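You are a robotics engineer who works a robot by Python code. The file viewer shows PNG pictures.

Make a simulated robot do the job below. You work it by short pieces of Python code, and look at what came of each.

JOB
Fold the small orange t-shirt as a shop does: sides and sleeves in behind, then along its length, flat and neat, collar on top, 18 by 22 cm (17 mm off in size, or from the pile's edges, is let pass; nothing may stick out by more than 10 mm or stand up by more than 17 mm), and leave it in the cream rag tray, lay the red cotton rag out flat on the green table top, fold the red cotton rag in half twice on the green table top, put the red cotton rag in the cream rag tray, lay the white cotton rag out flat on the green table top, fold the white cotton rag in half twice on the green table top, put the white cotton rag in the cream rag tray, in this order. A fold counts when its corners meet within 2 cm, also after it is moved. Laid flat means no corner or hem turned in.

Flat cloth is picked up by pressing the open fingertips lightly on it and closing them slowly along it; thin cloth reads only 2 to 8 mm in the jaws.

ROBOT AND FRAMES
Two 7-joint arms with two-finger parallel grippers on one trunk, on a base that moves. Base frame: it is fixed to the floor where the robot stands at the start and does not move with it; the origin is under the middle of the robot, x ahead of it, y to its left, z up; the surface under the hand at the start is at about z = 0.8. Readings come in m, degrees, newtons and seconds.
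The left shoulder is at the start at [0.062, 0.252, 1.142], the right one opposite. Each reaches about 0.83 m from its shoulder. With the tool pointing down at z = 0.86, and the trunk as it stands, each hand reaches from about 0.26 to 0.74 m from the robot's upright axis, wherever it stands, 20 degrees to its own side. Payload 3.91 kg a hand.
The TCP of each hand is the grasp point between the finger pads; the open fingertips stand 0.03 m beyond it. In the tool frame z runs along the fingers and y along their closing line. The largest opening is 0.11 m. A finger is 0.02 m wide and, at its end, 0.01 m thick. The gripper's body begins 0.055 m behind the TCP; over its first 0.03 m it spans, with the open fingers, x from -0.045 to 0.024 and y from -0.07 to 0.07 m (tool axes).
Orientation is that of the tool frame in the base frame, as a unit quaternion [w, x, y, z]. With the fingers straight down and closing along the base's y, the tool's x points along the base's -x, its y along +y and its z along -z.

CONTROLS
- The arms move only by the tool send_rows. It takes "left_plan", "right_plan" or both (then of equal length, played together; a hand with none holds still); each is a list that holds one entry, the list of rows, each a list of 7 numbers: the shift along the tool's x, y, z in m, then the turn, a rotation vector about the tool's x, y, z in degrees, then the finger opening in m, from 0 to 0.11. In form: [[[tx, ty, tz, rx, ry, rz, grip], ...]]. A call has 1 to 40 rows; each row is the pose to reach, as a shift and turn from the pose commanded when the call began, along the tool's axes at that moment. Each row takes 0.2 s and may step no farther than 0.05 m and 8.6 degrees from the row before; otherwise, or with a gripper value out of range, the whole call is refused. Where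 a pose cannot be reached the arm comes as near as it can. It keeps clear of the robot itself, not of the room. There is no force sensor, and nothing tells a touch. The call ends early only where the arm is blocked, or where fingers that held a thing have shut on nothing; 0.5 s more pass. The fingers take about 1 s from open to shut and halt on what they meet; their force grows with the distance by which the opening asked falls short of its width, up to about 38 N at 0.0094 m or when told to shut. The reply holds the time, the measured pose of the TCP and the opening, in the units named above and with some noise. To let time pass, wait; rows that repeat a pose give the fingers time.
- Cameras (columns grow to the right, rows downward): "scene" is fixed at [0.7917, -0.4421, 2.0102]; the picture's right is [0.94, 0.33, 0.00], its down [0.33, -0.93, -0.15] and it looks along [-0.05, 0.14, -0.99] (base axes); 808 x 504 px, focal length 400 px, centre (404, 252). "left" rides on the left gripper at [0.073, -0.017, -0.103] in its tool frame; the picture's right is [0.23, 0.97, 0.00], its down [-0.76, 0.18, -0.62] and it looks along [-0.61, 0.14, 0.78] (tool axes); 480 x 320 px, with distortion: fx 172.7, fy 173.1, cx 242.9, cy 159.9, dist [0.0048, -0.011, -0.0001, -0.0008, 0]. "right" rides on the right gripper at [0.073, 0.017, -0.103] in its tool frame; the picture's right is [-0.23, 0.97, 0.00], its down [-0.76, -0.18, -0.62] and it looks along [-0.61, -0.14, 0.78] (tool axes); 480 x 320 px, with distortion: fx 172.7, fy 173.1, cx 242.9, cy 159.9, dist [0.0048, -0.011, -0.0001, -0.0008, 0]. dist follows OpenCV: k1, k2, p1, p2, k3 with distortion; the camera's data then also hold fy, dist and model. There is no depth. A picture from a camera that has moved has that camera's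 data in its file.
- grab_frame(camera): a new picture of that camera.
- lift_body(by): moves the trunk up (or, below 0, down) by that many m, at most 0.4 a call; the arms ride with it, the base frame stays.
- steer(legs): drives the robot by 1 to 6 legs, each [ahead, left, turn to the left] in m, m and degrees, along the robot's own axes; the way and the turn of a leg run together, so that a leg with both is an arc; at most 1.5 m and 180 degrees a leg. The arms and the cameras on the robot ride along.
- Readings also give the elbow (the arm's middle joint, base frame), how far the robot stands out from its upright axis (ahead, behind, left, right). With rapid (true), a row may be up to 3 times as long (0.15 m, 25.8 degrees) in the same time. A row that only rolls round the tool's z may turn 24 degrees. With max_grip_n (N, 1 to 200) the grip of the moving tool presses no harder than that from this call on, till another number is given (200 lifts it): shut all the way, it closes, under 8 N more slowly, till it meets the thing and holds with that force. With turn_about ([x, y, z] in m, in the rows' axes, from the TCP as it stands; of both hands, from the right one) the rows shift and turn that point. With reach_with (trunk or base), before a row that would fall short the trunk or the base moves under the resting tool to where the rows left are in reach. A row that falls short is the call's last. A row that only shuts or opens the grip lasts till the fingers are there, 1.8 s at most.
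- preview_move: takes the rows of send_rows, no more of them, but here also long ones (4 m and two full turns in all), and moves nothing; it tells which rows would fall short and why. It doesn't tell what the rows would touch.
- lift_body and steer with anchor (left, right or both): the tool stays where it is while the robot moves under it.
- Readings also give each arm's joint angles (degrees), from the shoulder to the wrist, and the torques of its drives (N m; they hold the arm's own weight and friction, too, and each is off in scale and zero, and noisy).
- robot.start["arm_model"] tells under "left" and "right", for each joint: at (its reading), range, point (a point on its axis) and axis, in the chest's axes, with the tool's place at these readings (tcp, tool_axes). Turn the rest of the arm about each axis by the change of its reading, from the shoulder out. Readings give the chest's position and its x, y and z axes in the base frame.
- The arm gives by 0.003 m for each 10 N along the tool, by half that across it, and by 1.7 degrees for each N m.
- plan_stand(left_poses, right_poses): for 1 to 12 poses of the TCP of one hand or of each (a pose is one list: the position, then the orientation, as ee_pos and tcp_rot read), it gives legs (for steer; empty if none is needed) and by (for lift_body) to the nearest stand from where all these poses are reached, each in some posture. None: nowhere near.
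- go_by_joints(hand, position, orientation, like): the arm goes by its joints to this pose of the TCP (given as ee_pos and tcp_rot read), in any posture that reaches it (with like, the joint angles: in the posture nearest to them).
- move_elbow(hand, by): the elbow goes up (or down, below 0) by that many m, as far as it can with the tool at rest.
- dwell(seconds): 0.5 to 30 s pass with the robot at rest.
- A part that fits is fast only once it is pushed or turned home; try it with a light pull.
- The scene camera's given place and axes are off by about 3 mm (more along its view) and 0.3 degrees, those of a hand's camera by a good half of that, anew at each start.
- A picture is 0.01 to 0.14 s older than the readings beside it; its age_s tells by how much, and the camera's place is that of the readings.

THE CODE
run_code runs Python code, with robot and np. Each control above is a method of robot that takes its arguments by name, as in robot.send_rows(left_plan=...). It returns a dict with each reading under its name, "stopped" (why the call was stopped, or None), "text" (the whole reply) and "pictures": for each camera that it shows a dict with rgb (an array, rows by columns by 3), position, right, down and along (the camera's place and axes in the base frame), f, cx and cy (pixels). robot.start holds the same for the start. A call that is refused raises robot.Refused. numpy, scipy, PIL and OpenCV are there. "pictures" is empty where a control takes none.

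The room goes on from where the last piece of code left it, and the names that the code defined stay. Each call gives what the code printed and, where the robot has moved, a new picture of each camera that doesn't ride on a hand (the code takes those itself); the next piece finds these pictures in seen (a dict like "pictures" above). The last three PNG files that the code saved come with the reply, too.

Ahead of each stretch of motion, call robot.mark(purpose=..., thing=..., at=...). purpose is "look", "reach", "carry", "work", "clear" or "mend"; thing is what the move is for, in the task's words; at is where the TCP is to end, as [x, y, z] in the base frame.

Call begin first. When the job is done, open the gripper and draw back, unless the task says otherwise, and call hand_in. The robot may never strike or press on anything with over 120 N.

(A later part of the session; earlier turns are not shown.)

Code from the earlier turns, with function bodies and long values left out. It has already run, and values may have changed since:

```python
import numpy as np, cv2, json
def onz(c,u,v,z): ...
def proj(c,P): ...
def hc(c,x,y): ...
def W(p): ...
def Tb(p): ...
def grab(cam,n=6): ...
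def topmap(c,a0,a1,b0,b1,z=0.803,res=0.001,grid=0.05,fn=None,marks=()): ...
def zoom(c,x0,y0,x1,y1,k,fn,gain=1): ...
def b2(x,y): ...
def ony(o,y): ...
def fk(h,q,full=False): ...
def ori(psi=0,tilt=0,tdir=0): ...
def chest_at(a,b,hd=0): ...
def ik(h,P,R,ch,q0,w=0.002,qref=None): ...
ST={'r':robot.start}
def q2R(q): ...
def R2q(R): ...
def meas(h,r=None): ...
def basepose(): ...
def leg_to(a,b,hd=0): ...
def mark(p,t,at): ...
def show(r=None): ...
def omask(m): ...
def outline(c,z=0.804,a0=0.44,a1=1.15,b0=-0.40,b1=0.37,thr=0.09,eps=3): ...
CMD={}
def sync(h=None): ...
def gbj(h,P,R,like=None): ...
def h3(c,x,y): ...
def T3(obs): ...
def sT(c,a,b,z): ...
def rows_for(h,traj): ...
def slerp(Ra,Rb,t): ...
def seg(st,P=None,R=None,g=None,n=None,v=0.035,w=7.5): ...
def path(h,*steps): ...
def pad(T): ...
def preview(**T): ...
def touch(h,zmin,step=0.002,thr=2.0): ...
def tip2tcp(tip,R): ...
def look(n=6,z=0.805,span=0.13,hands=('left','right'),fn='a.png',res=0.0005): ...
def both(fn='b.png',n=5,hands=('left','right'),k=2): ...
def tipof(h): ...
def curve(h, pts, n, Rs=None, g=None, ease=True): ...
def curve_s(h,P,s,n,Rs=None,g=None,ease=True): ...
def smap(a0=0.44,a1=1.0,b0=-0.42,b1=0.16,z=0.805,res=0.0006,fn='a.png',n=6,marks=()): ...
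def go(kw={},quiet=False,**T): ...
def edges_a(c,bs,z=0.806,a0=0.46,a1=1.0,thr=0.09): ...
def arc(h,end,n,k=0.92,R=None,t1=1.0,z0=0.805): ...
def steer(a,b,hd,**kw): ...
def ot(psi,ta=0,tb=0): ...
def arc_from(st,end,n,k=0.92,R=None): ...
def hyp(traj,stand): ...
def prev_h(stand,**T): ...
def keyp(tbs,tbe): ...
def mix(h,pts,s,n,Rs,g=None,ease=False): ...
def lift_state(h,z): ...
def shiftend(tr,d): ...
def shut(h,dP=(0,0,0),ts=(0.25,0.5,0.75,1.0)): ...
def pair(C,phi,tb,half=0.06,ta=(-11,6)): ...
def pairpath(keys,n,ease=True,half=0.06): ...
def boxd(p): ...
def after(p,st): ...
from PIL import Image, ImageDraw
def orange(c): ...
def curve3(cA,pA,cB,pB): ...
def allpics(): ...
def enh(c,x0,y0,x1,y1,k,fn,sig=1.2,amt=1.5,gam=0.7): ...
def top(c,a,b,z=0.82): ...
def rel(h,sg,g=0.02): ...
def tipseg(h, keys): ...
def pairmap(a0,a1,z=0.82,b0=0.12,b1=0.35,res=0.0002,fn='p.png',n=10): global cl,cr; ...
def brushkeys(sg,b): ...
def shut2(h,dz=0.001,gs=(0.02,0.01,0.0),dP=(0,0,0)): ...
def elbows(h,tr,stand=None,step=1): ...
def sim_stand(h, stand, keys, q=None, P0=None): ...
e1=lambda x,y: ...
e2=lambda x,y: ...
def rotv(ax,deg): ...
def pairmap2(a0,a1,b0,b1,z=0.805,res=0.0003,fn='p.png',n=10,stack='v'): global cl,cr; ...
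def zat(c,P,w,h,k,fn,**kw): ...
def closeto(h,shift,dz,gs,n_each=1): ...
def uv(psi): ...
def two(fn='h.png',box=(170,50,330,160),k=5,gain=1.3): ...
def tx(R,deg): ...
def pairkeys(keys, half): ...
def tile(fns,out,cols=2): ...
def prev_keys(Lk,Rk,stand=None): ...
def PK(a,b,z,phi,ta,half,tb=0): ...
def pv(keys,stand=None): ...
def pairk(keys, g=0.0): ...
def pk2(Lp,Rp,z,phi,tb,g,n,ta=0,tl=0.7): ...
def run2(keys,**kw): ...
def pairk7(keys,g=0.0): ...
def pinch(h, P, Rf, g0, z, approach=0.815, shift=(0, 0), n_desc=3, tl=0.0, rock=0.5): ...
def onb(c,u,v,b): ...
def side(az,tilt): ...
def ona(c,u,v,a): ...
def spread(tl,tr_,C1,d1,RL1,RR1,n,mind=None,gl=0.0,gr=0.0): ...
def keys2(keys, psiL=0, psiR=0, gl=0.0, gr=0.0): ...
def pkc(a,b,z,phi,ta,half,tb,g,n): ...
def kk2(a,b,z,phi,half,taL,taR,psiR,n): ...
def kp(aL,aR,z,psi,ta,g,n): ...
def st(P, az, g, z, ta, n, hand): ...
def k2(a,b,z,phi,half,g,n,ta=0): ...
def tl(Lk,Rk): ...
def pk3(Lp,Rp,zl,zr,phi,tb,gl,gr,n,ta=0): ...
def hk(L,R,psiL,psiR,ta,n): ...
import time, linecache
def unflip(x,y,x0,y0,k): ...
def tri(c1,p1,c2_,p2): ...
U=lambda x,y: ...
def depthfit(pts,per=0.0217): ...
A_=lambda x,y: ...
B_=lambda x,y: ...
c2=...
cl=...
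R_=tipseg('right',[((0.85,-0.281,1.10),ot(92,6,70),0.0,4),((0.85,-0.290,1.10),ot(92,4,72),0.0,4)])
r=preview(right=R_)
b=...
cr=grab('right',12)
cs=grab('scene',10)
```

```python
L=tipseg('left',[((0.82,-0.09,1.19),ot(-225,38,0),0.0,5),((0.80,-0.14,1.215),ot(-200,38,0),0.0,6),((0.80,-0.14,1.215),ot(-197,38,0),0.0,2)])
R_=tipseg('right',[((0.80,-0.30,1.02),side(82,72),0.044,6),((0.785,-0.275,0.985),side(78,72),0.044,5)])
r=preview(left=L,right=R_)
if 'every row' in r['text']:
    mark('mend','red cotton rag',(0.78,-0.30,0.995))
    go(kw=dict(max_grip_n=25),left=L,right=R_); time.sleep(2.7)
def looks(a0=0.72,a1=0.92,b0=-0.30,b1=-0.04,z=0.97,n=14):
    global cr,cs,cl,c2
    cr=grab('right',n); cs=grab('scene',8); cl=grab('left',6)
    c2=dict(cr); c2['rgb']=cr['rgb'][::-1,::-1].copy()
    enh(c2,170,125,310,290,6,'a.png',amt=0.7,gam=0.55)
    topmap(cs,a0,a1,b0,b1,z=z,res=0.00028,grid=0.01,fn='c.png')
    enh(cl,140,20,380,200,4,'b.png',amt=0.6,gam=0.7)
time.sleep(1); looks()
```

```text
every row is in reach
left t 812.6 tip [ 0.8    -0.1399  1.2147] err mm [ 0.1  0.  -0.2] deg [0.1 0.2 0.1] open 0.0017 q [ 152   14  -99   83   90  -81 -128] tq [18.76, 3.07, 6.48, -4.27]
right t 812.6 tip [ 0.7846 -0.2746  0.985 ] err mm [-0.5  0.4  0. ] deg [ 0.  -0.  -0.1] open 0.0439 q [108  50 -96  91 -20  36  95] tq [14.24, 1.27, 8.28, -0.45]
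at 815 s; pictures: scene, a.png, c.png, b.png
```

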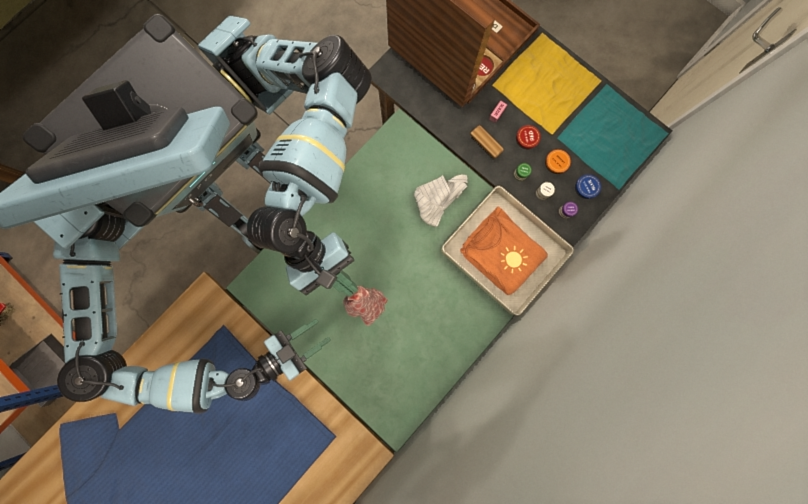

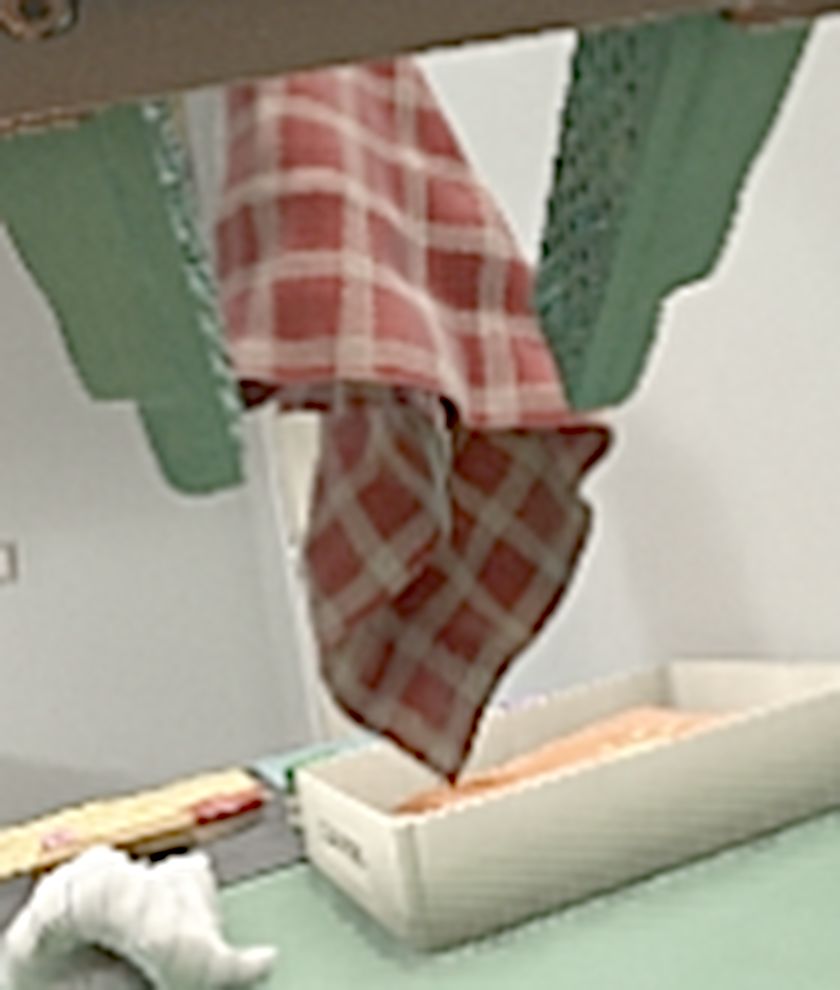

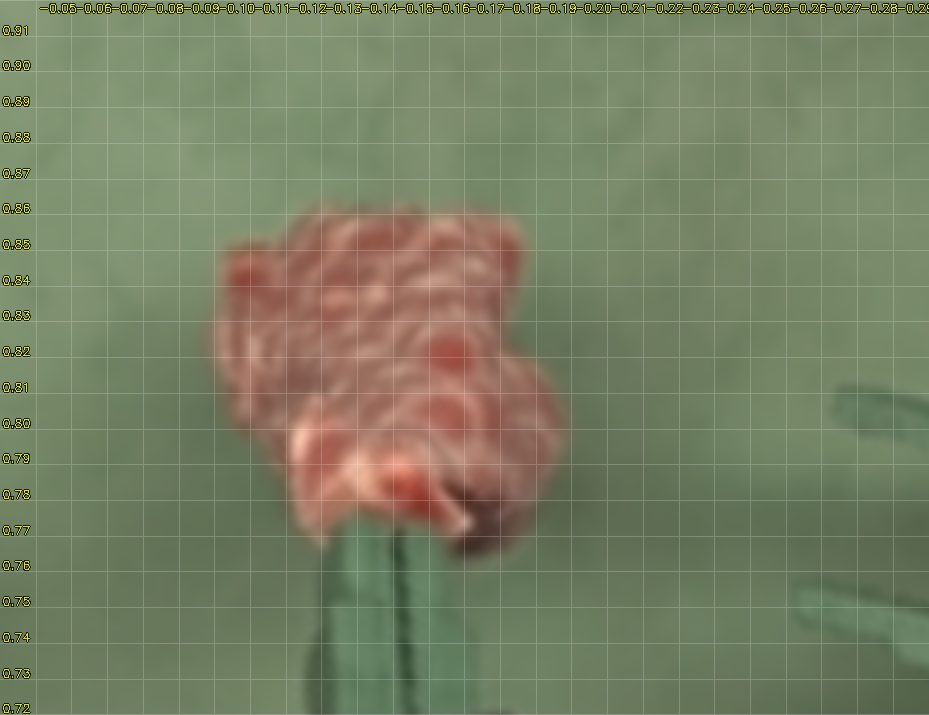

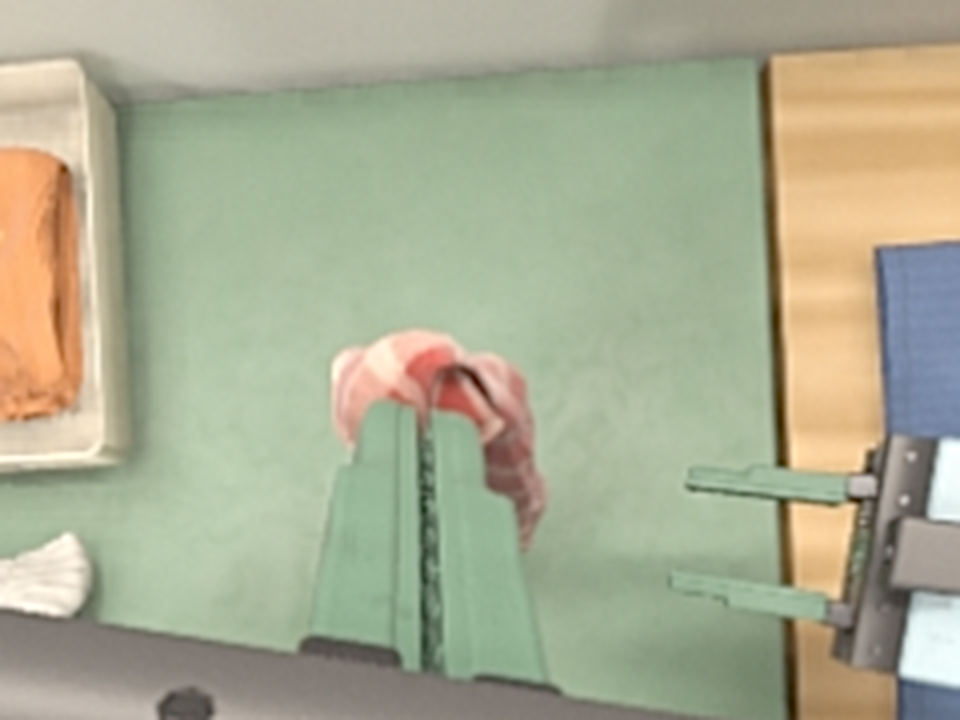

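```python
mark('mend','red cotton rag',(0.78,-0.14,1.24))
L=tipseg('left',[((0.80,-0.14,1.215),ot(-120,38,0),0.0,10),((0.80,-0.14,1.215),ot(-45,38,0),0.0,10)])
r=preview(left=L)
if 'every row' in r['text']:
    go(left=L,quiet=True)
    L=tipseg('left',[((0.80,-0.14,1.215),ot(25,38,0),0.0,9),((0.80,-0.14,1.215),ot(85,38,0),0.0,8),((0.80,-0.14,1.215),ot(93,38,0),0.0,3)])
    r=preview(left=L); print(elbows('left',L,step=5))
    if 'every row' in r['text']:
        go(left=L); time.sleep(2.7); looks()
```

```text
every row is in reach
every row is in reach
[([0.53, 0.13, 1.34], 0, [153, 13, -98, 82, 90, -82, 31]), ([0.53, 0.13, 1.34], 0, [153, 13, -98, 82, 90, -82, 70]), ([0.53, 0.13, 1.34], 0, [153, 13, -98, 82, 90, -82, 109]), ([0.53, 0.13, 1.34], 0, [153, 13, -98, 82, 90, -82, 146]), ([0.53, 0.13, 1.34], 0, [153, 13, -98, 82, 90, -82, 162])]
left t 823.9 tip [ 0.8001 -0.1396  1.2152] err mm [0.1 0.6 0.3] deg [-0.2  0.1 -0.2] open 0.0017 q [152  14 -98  83  89 -82 162] tq [18.05, 3.29, 6.72, -3.7]
at 824 s; pictures: scene, a.png, c.png, b.png
```

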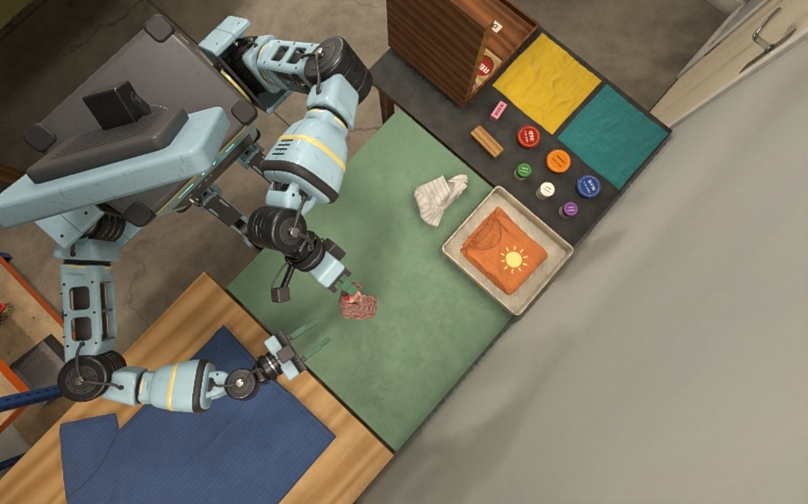

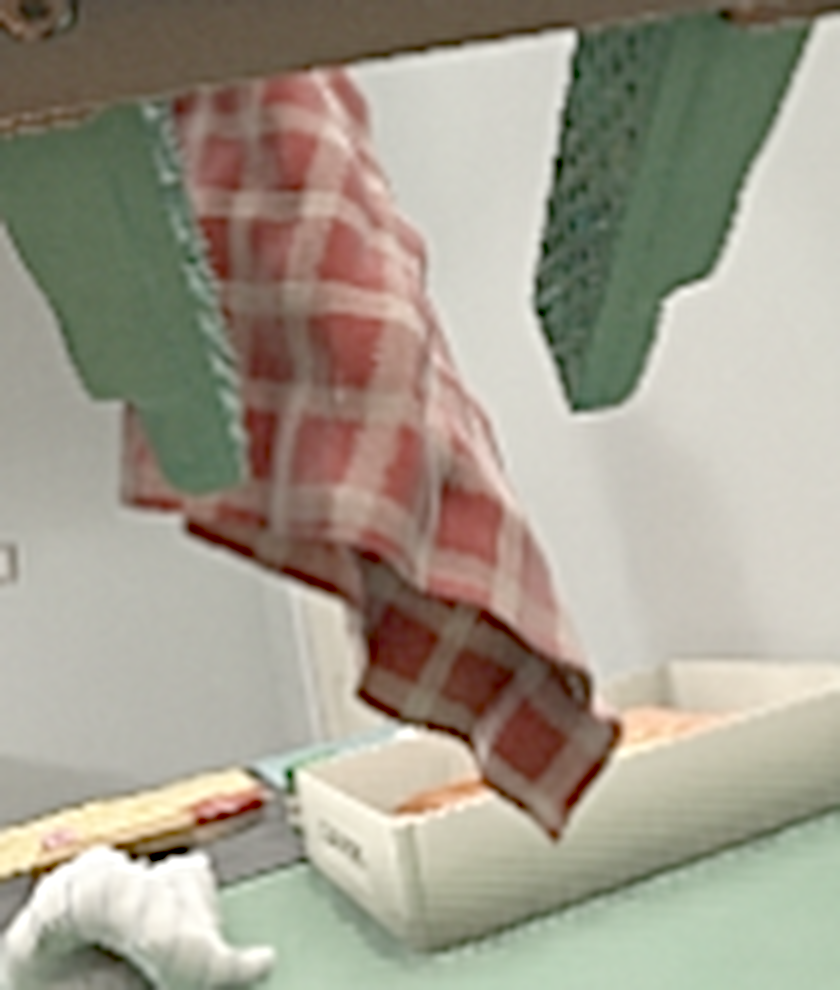

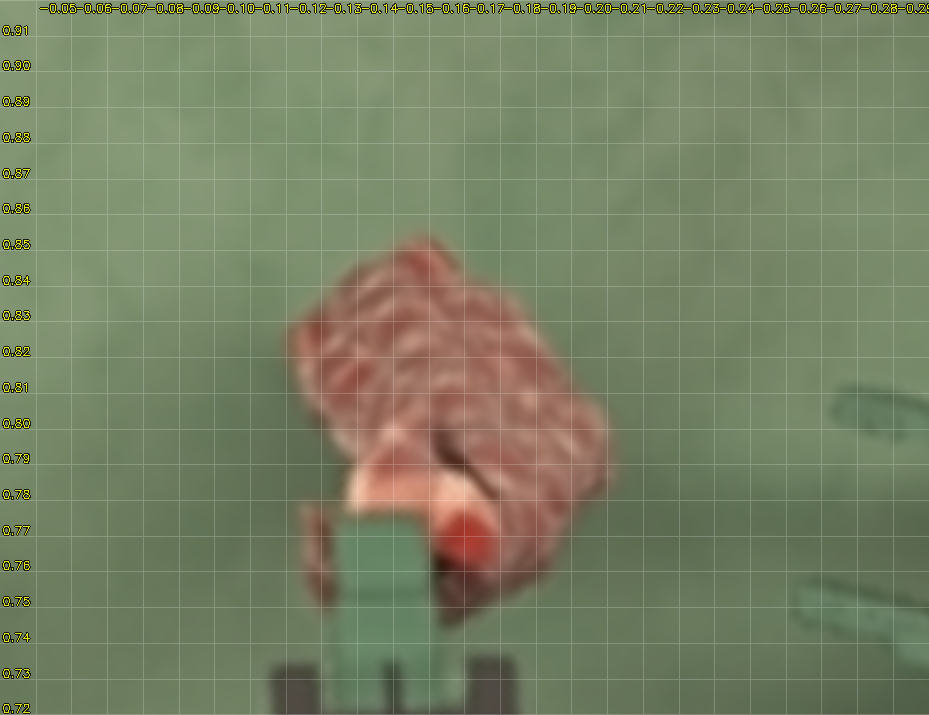

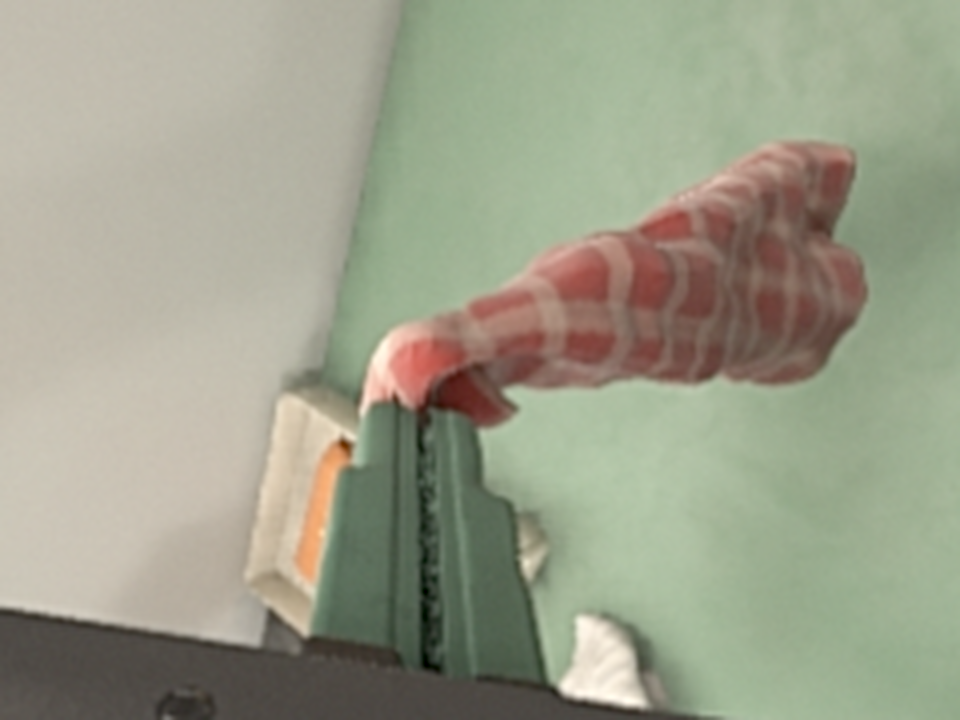

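```python
cr=grab('right',25); cl=grab('left',15); cs=grab('scene',15)
c2=dict(cr); c2['rgb']=cr['rgb'][::-1,::-1].copy()
enh(c2,185,170,280,270,9,'a.png',amt=0.6,gam=0.55)
Lq=lambda x,y:(140+(x+.5)/4-.5,20+(y+.5)/4-.5)
print('F',tri(cl,Lq(865,290),cr,A_(365,545)))
print('F2',tri(cl,Lq(855,160),cr,A_(585,680)))
print('F3',tri(cl,Lq(790,382),cr,A_(125,500)))
for q in((365,545),(280,535),(420,590),(190,530),(350,600),(360,690)):
    print(q,[onb(cr,*A_(*q),b).round(3).tolist() for b in(-0.22,-0.2,-0.18,-0.16,-0.14)])
print(onz(cs,*np.ravel(proj(cs,W(np.array([0.793,-0.202,0.97])))),0.98))
```

```text
F (array([ 0.7755, -0.1833,  0.966 ]), np.float64(0.0475))
F2 (array([ 0.8052, -0.2252,  0.9322]), np.float64(0.036))
F3 (array([ 0.7542, -0.1371,  0.9921]), np.float64(0.0027))
(365, 545) [[0.79, -0.22, 0.965], [0.796, -0.2, 0.966], [0.801, -0.18, 0.967], [0.806, -0.16, 0.968], [0.812, -0.14, 0.969]]
(280, 535) [[0.775, -0.22, 0.97], [0.779, -0.2, 0.972], [0.782, -0.18, 0.973], [0.786, -0.16, 0.974], [0.79, -0.14, 0.976]]
(420, 590) [[0.799, -0.22, 0.955], [0.805, -0.2, 0.955], [0.811, -0.18, 0.955], [0.818, -0.16, 0.955], [0.824, -0.14, 0.955]]
(190, 530) [[0.759, -0.22, 0.974], [0.761, -0.2, 0.976], [0.763, -0.18, 0.978], [0.765, -0.16, 0.98], [0.768, -0.14, 0.981]]
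(350, 600) [[0.786, -0.22, 0.956], [0.79, -0.2, 0.956], [0.795, -0.18, 0.956], [0.8, -0.16, 0.956], [0.805, -0.14, 0.956]]
(360, 690) [[0.784, -0.22, 0.941], [0.789, -0.2, 0.94], [0.794, -0.18, 0.938], [0.798, -0.16, 0.937], [0.803, -0.14, 0.935]]
[ 0.6515 -0.4964  0.98  ]
at 824 s; pictures: a.png
```

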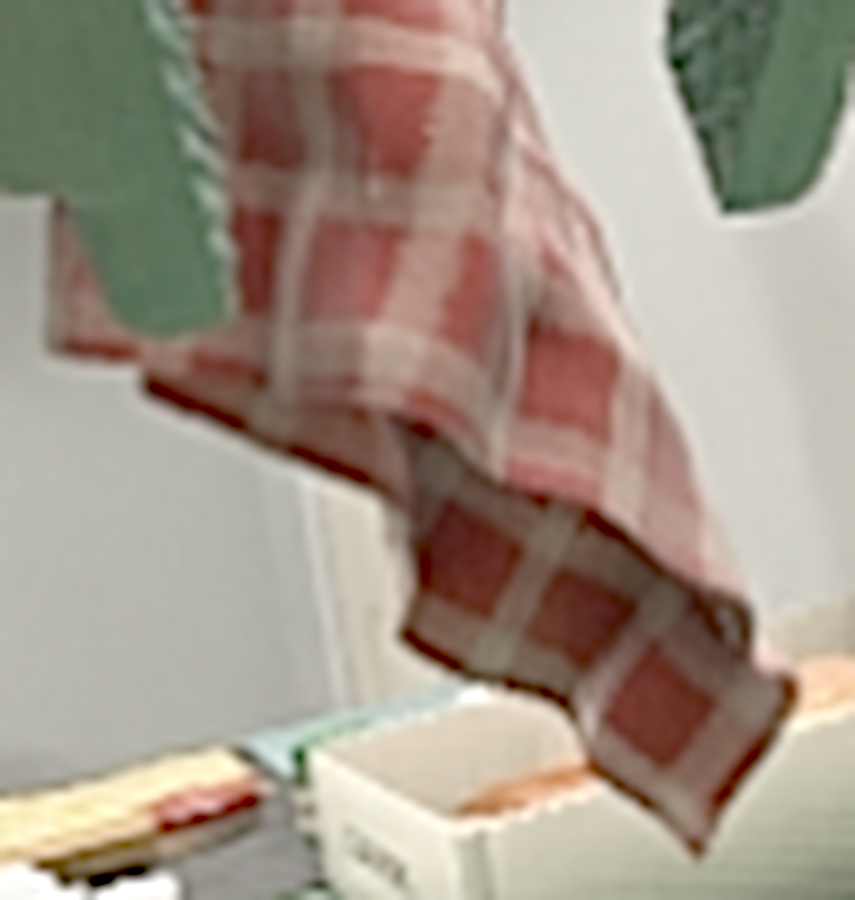

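```python
for q in((365,545),(340,540),(390,560)): print(q,tri(cl,Lq(856,155),cr,A_(*q)))
for q in((215,510),(250,520),(190,505)): print(q,tri(cl,Lq(865,285),cr,A_(*q)))
topmap(cs,0.73,0.87,-0.23,-0.10,z=0.975,res=0.00016,grid=0.01,fn='c.png')
```

```text
(365, 545) (array([ 0.7875, -0.2199,  0.9649]), np.float64(0.0056))
(340, 540) (array([ 0.7852, -0.2193,  0.967 ]), np.float64(0.0015))
(390, 560) (array([ 0.7897, -0.2205,  0.961 ]), np.float64(0.009))
(215, 510) (array([ 0.7609, -0.1812,  0.9803]), np.float64(0.0161))
(250, 520) (array([ 0.7645, -0.1816,  0.9766]), np.float64(0.023))
(190, 505) (array([ 0.7583, -0.1809,  0.9826]), np.float64(0.0111))
at 824 s; pictures: c.png
```

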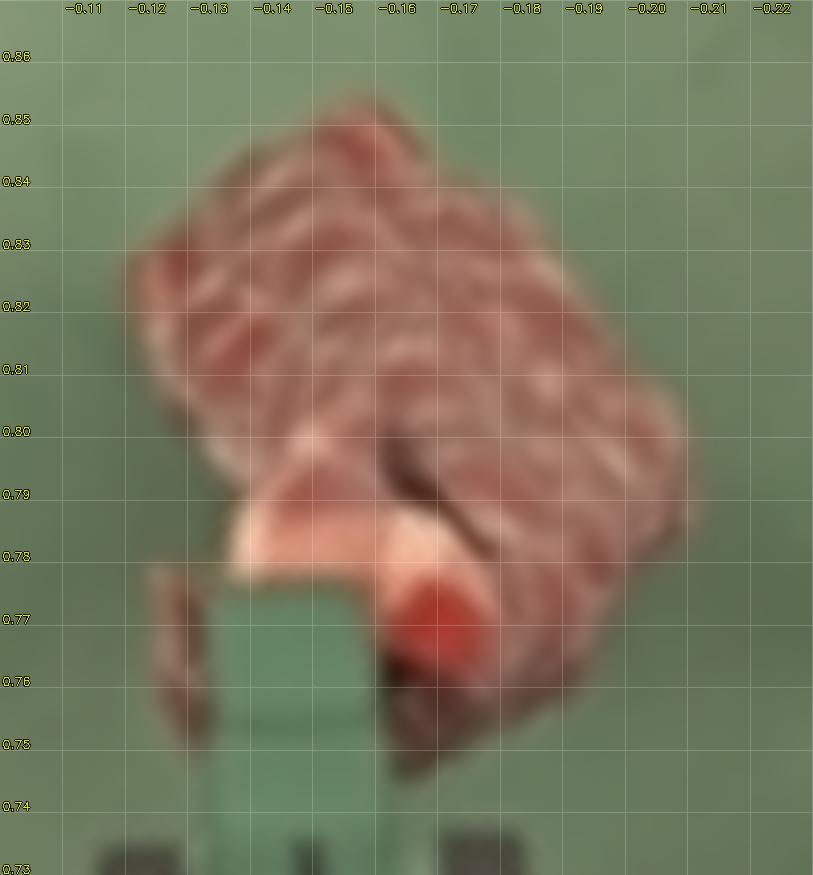

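```python
X_=np.array([0.796,-0.215,0.978]); Rr=side(86,72); z=Rr[:,2]
mark('mend','red cotton rag',X_-0.012*z)
R_=tipseg('right',[(X_-0.022*z,Rr,0.052,3),(X_+0.014*z,Rr,0.052,3)])
R_+=[[R_[-1][0]+z*0.0008*(i+1),Rr,g] for i,g in enumerate([0.042,0.032,0.022,0.012,0.0,0.0])]; R_.append(R_[-1])
r=preview(right=R_)
if 'every row' in r['text']:
    go(right=R_); go(right=[CMD['right']]); looks(n=6)
```

```text
every row is in reach
right t 829.0 tip [ 0.7973 -0.1979  0.973 ] err mm [-0.1 -0.7  0.7] deg [ 0.1 -0.1 -0.2] open 0.0022 q [107  36 -95  79 -20  41  94] tq [15.6, 0.5, 8.27, -0.14]
right t 829.3 tip [ 0.7973 -0.1979  0.9729] err mm [-0.1 -0.7  0.6] deg [ 0.1 -0.1 -0.2] open 0.0022 q [107  36 -95  79 -20  41  94] tq [15.63, 0.37, 8.05, -0.25]
at 829 s; pictures: scene, a.png, c.png, b.png
```

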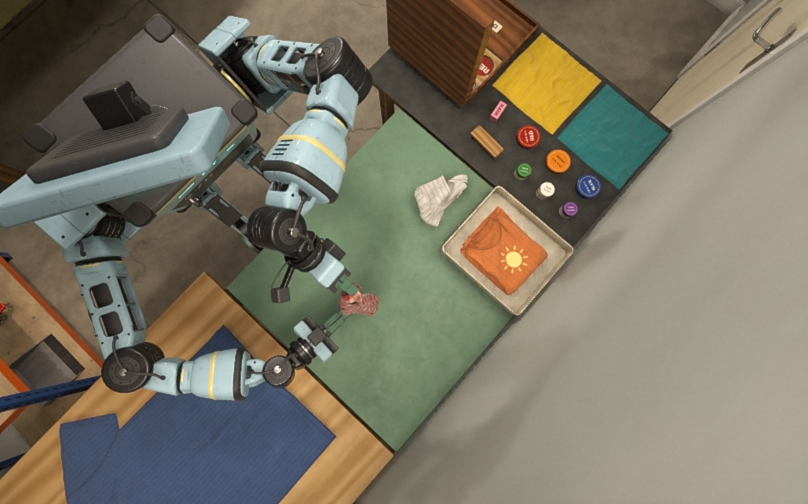

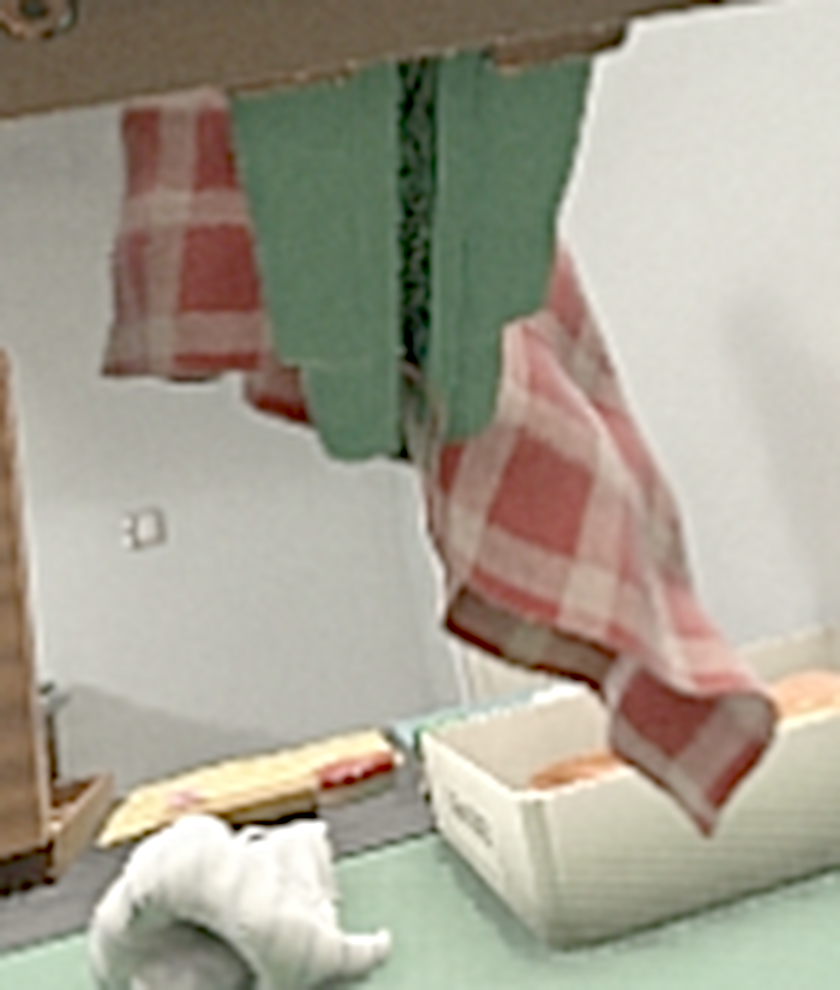

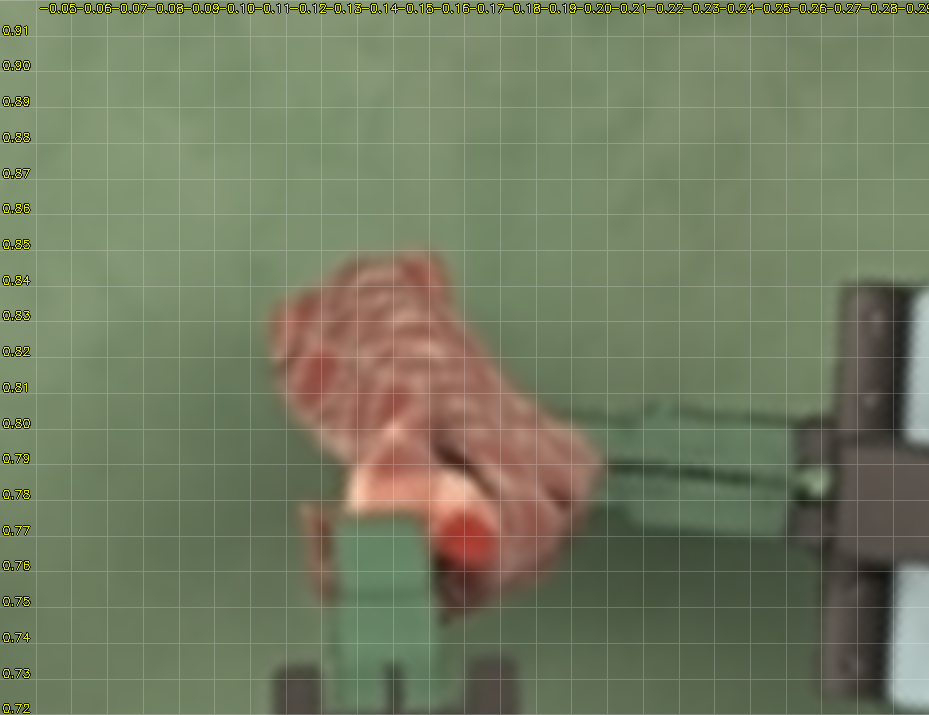

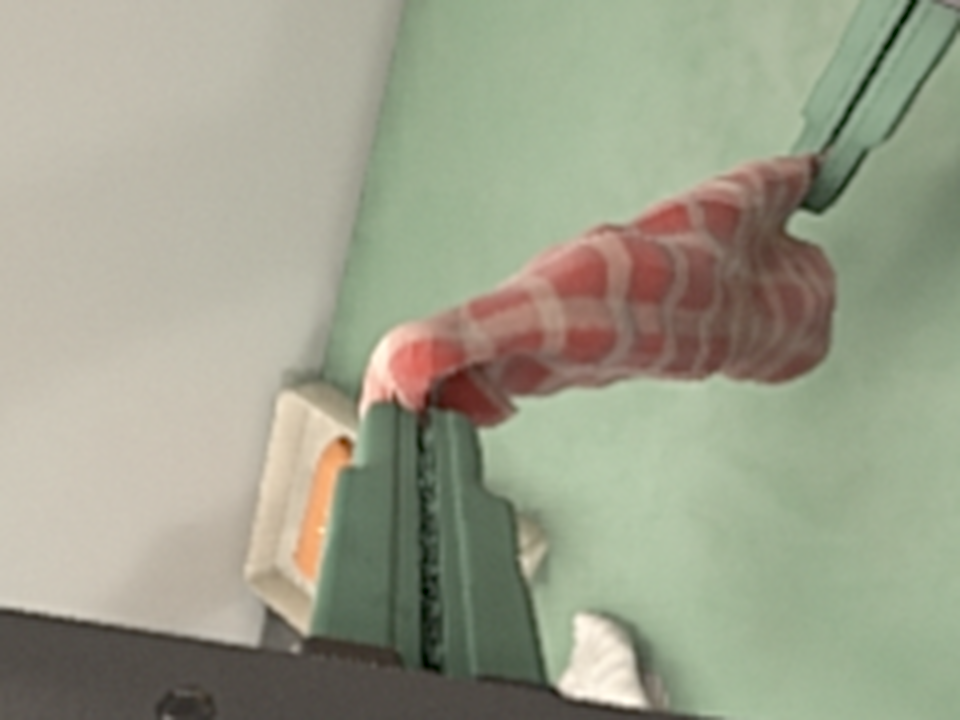

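```python
tl_=tipof('left'); tr_=tipof('right')
L,R_=spread(tl_,tr_,(0.82,-0.14,1.10),(0,0.258,0),ot(70,33,0),ot(92,30,12),16,mind=0.012)
for e in elbows('left',L,step=8): print(' L',e)
for e in elbows('right',R_,step=8): print(' R',e)
r=preview(left=L,right=R_)
def look2(a0=0.70,a1=0.96,b0=-0.38,b1=0.04,z=1.0):
    global cs,cl,cr
    cs=grab('scene',8); topmap(cs,a0,a1,b0,b1,z=z,res=0.00042,grid=0.02,fn='c.png')
    cl=grab('left',5); cr=grab('right',5)
    Image.fromarray(np.vstack([cl['rgb'][:230],cr['rgb'][:230]])).resize((960,920),Image.BICUBIC).save('b.png')
if 'every row' in r['text']:
    mark('mend','red cotton rag',(0.80,-0.14,1.12))
    go(left=L,right=R_); time.sleep(2.7); look2()
```

```text
L ([0.53, 0.14, 1.33], 0, [153, 14, -97, 83, 90, -82, 161])
 L ([0.52, 0.21, 1.3], 0, [149, 27, -100, 92, 88, -78, 145])
 L ([0.52, 0.24, 1.28], 0, [145, 33, -104, 97, 84, -74, 135])
 R ([0.54, -0.6, 1.11], 0, [110, 37, -97, 81, -22, 40, 96])
 R ([0.52, -0.58, 1.28], 0, [147, 34, -127, 93, -45, 33, 125])
 R ([0.48, -0.5, 1.38], 0, [167, 17, -140, 94, -57, 39, 142])
every row is in reach
left t 833.7 tip [ 0.8203 -0.0115  1.1   ] err mm [ 0.3 -0.5  0. ] deg [-0.1  0.1  0.1] open 0.0017 q [ 144   33 -106   97   84  -73  135] tq [18.84, -0.2, 7.96, -2.91]
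right t 833.7 tip [ 0.821  -0.2691  1.0991] err mm [ 1.1 -0.1 -0.9] deg [ 0.   0.2 -0.1] open 0.0022 q [ 156   25 -123   93  -75   51  151] tq [14.41, 0.13, 7.07, -4.46]
at 835 s; pictures: scene, c.png, b.png
```

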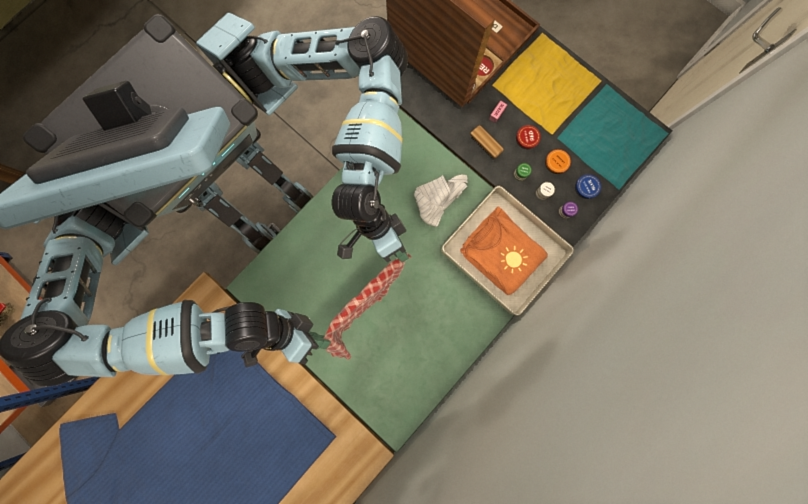

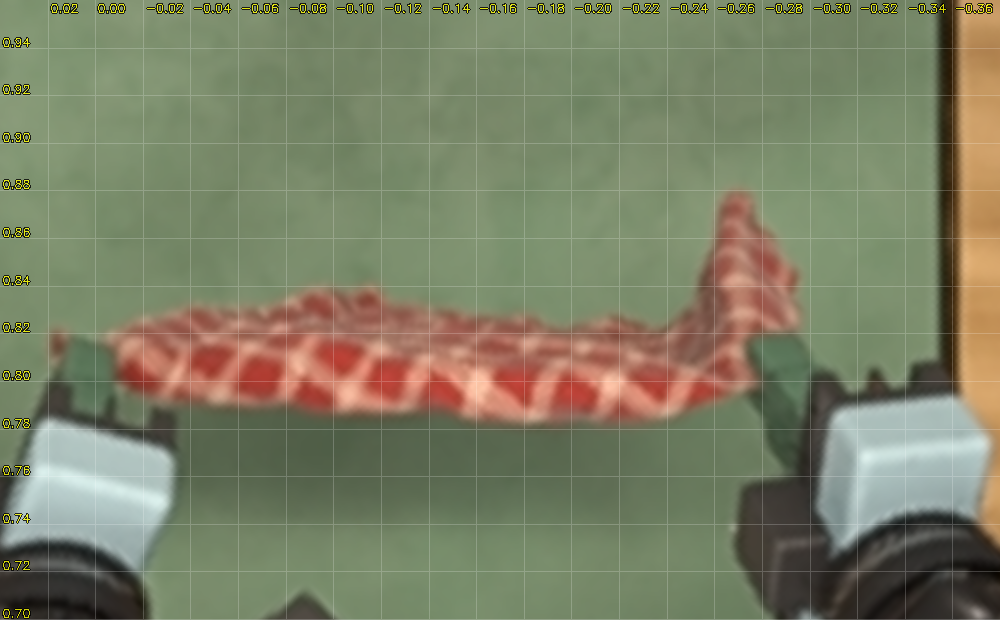

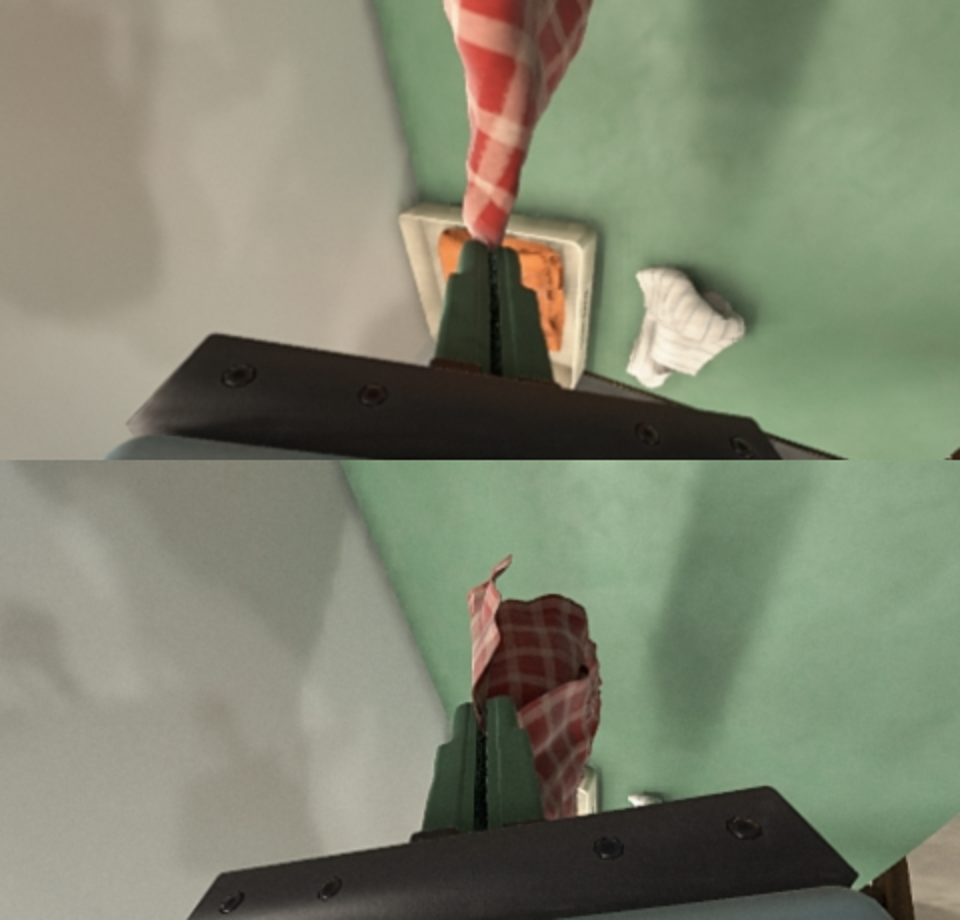

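```python
def lk(a,z,ta,n,bl=-0.011,br=-0.272,pl=70,pr=95,tbr=10): return (((a,bl,z),ot(pl,ta,0),0.0,n),((a,br,z),ot(pr,ta,tbr),0.0,n))
ks=[lk(0.825,1.06,31,2),lk(0.79,1.03,28,2),lk(0.745,1.0,25,2),lk(0.695,0.955,20,2,pr=98),lk(0.645,0.90,14,2,pr=100),lk(0.60,0.85,8,2,pr=100),lk(0.575,0.825,5,2,pr=100)]
L,R_=tl([k[0] for k in ks],[k[1] for k in ks])
r=preview(left=L,right=R_); print(elbows('left',L,step=4)); print(elbows('right',R_,step=4))
if 'every row' in r['text']:
    mark('mend','red cotton rag',(0.575,-0.14,0.855))
    go(left=L,right=R_); time.sleep(0.5)
    cs=smap(0.48,0.92,-0.42,0.08,res=0.0005)
```

```text
every row is in reach
[([0.53, 0.24, 1.27], 0, [144, 33, -106, 97, 84, -72, 135]), ([0.53, 0.26, 1.25], 0, [141, 36, -109, 108, 82, -72, 143]), ([0.53, 0.27, 1.22], 0, [135, 39, -113, 123, 79, -71, 155]), ([0.54, 0.27, 1.17], 0, [126, 39, -118, 130, 74, -68, 163]), ([0.54, 0.27, 1.17], 0, [124, 39, -119, 130, 73, -68, 164])]
[([0.51, -0.54, 1.33], 0, [156, 25, -125, 95, -78, 50, 151]), ([0.51, -0.55, 1.32], 0, [156, 27, -129, 108, -85, 46, 162]), ([0.53, -0.58, 1.26], 0, [143, 34, -121, 123, -98, 54, 171]), ([0.53, -0.61, 1.1], 0, [108, 41, -99, 129, -111, 72, 171]), ([0.53, -0.61, 1.08], 0, [104, 41, -98, 129, -112, 74, 171])]
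left t 837.9 tip [ 0.5748 -0.012   0.8248] err mm [-0.1 -0.9 -0.2] deg [-0.2  0.1 -0.2] open 0.0017 q [ 123   38 -120  130   72  -67  164] tq [15.23, 0.54, 6.56, 1.2]
right t 837.9 tip [ 0.5755 -0.2726  0.8245] err mm [ 0.5 -0.5 -0.5] deg [-0.2 -0.  -0.1] open 0.0022 q [ 108   40 -104  128 -112   70  173] tq [12.06, 0.81, 6.57, 0.76]
at 838 s; pictures: scene, a.png
```

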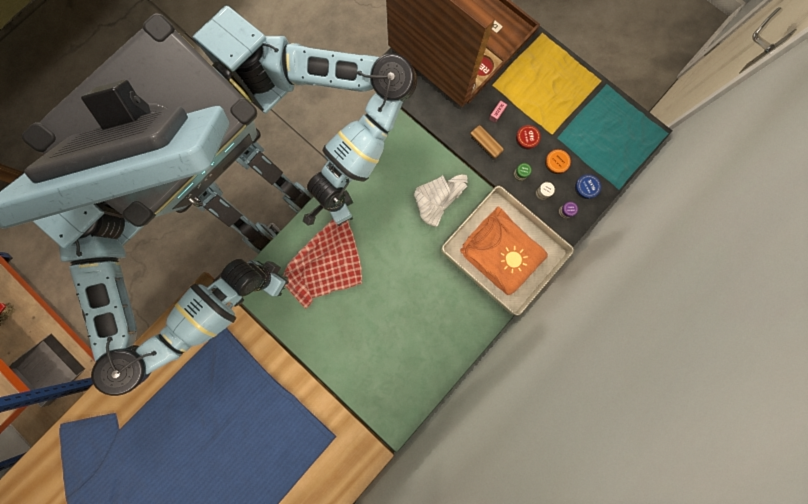

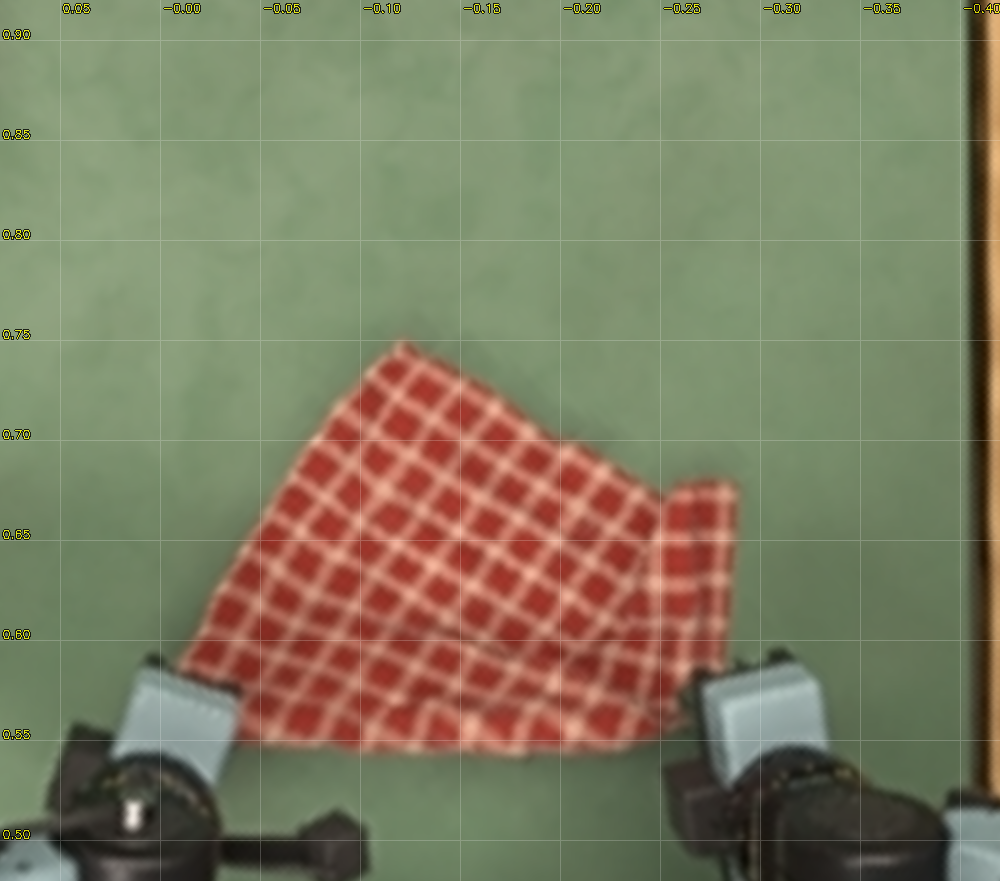

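```python
cs=grab('scene',14); topmap(cs,0.64,0.78,-0.21,-0.03,z=0.805,res=0.0002,grid=0.01,fn='c.png')
cl=grab('left',8); cr=grab('right',8)
Image.fromarray(np.vstack([cl['rgb'][:230],cr['rgb'][:230]])).resize((960,920),Image.BICUBIC).save('b.png')
```

```text
at 838 s; pictures: c.png, b.png
```

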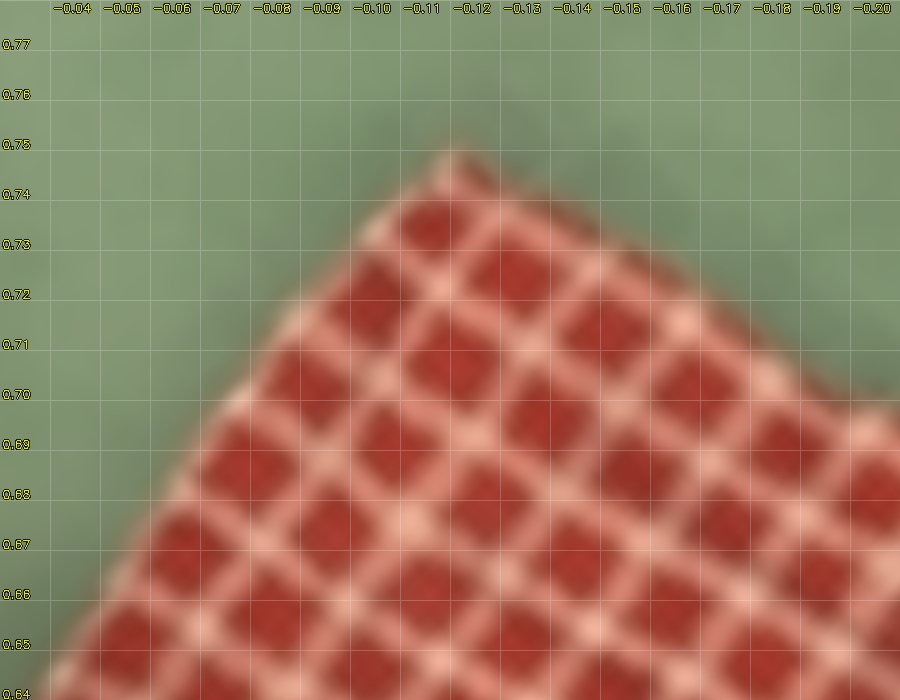

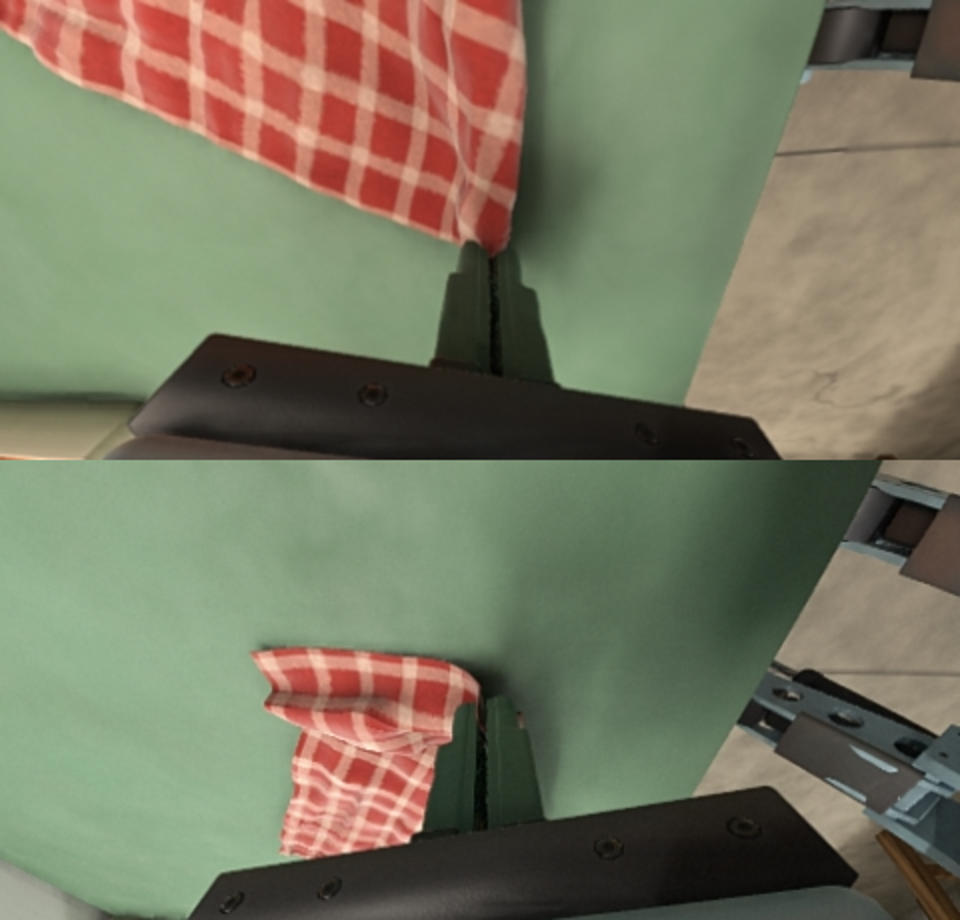

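```python
Rrel=ot(104,2,2)
k_rel=[((0.575,-0.272,0.8042),Rrel,0.0,2),((0.575,-0.272,0.8042),Rrel,0.016,1),((0.575,-0.272,0.8042),Rrel,0.03,1),((0.575,-0.272,0.8042),Rrel,0.04,1),((0.575,-0.272,0.8042),Rrel,0.04,1),((0.578,-0.275,0.84),ot(104,4,8),0.04,2)]
k_go=[((0.66,-0.26,0.89),side(92,38),0.04,5),((0.76,-0.22,0.94),side(72,70),0.04,6),((0.79,-0.22,0.94),side(36,68),0.04,6),((0.77,-0.17,0.89),ot(45,32,12),0.04,6),((0.738,-0.122,0.845),ot(56,2,0),0.04,6)]
R_=tipseg('right',k_rel+k_go)
for e in elbows('right',R_,step=2): print(e)
r=preview(right=R_)
```

```text
([0.54, -0.6, 1.1], 0, [109, 37, -104, 127, -109, 73, 171])
([0.55, -0.58, 1.1], 0, [109, 34, -106, 124, -108, 75, 169])
([0.55, -0.58, 1.1], 0, [109, 34, -106, 124, -108, 75, 169])
([0.55, -0.59, 1.11], 0, [111, 37, -104, 126, -107, 74, 169])
([0.53, -0.62, 1.11], 0, [111, 43, -100, 126, -102, 68, 163])
([0.51, -0.64, 1.1], 0, [108, 47, -94, 119, -91, 59, 153])
([0.5, -0.65, 1.09], 0, [103, 50, -88, 112, -78, 54, 142])
([0.49, -0.65, 1.08], 0, [99, 50, -84, 108, -75, 45, 140])
([0.49, -0.65, 1.06], 0, [94, 49, -79, 105, -70, 35, 136])
([0.49, -0.64, 1.03], 0, [88, 47, -74, 102, -65, 27, 132])
([0.47, -0.64, 1.0], 0, [80, 45, -65, 108, -106, 26, 171])
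([0.42, -0.53, 0.87], 0, [52, 21, -26, 113, -134, 56, 171])
([0.4, -0.44, 0.84], 0, [45, 5, -18, 116, -155, 65, 171])
([0.42, -0.41, 0.85], 0, [50, 1, -22, 114, -163, 79, 171])
([0.45, -0.41, 0.87], 4, [56, 1, -27, 109, -163, 90, 171])
([0.48, -0.4, 0.89], 8, [63, -1, -33, 102, -163, 99, 171])
([0.5, -0.37, 0.91], 4, [67, -5, -35, 93, -163, 106, 171])
([0.51, -0.34, 0.93], 0, [71, -10, -36, 83, -163, 112, 171])
([0.53, -0.33, 0.96], 0, [77, -13, -40, 70, -156, 114, 171])
([0.53, -0.33, 0.96], 0, [77, -13, -40, 70, -156, 114, 171])
every row is in reach
at 838 s; pictures: scene
```

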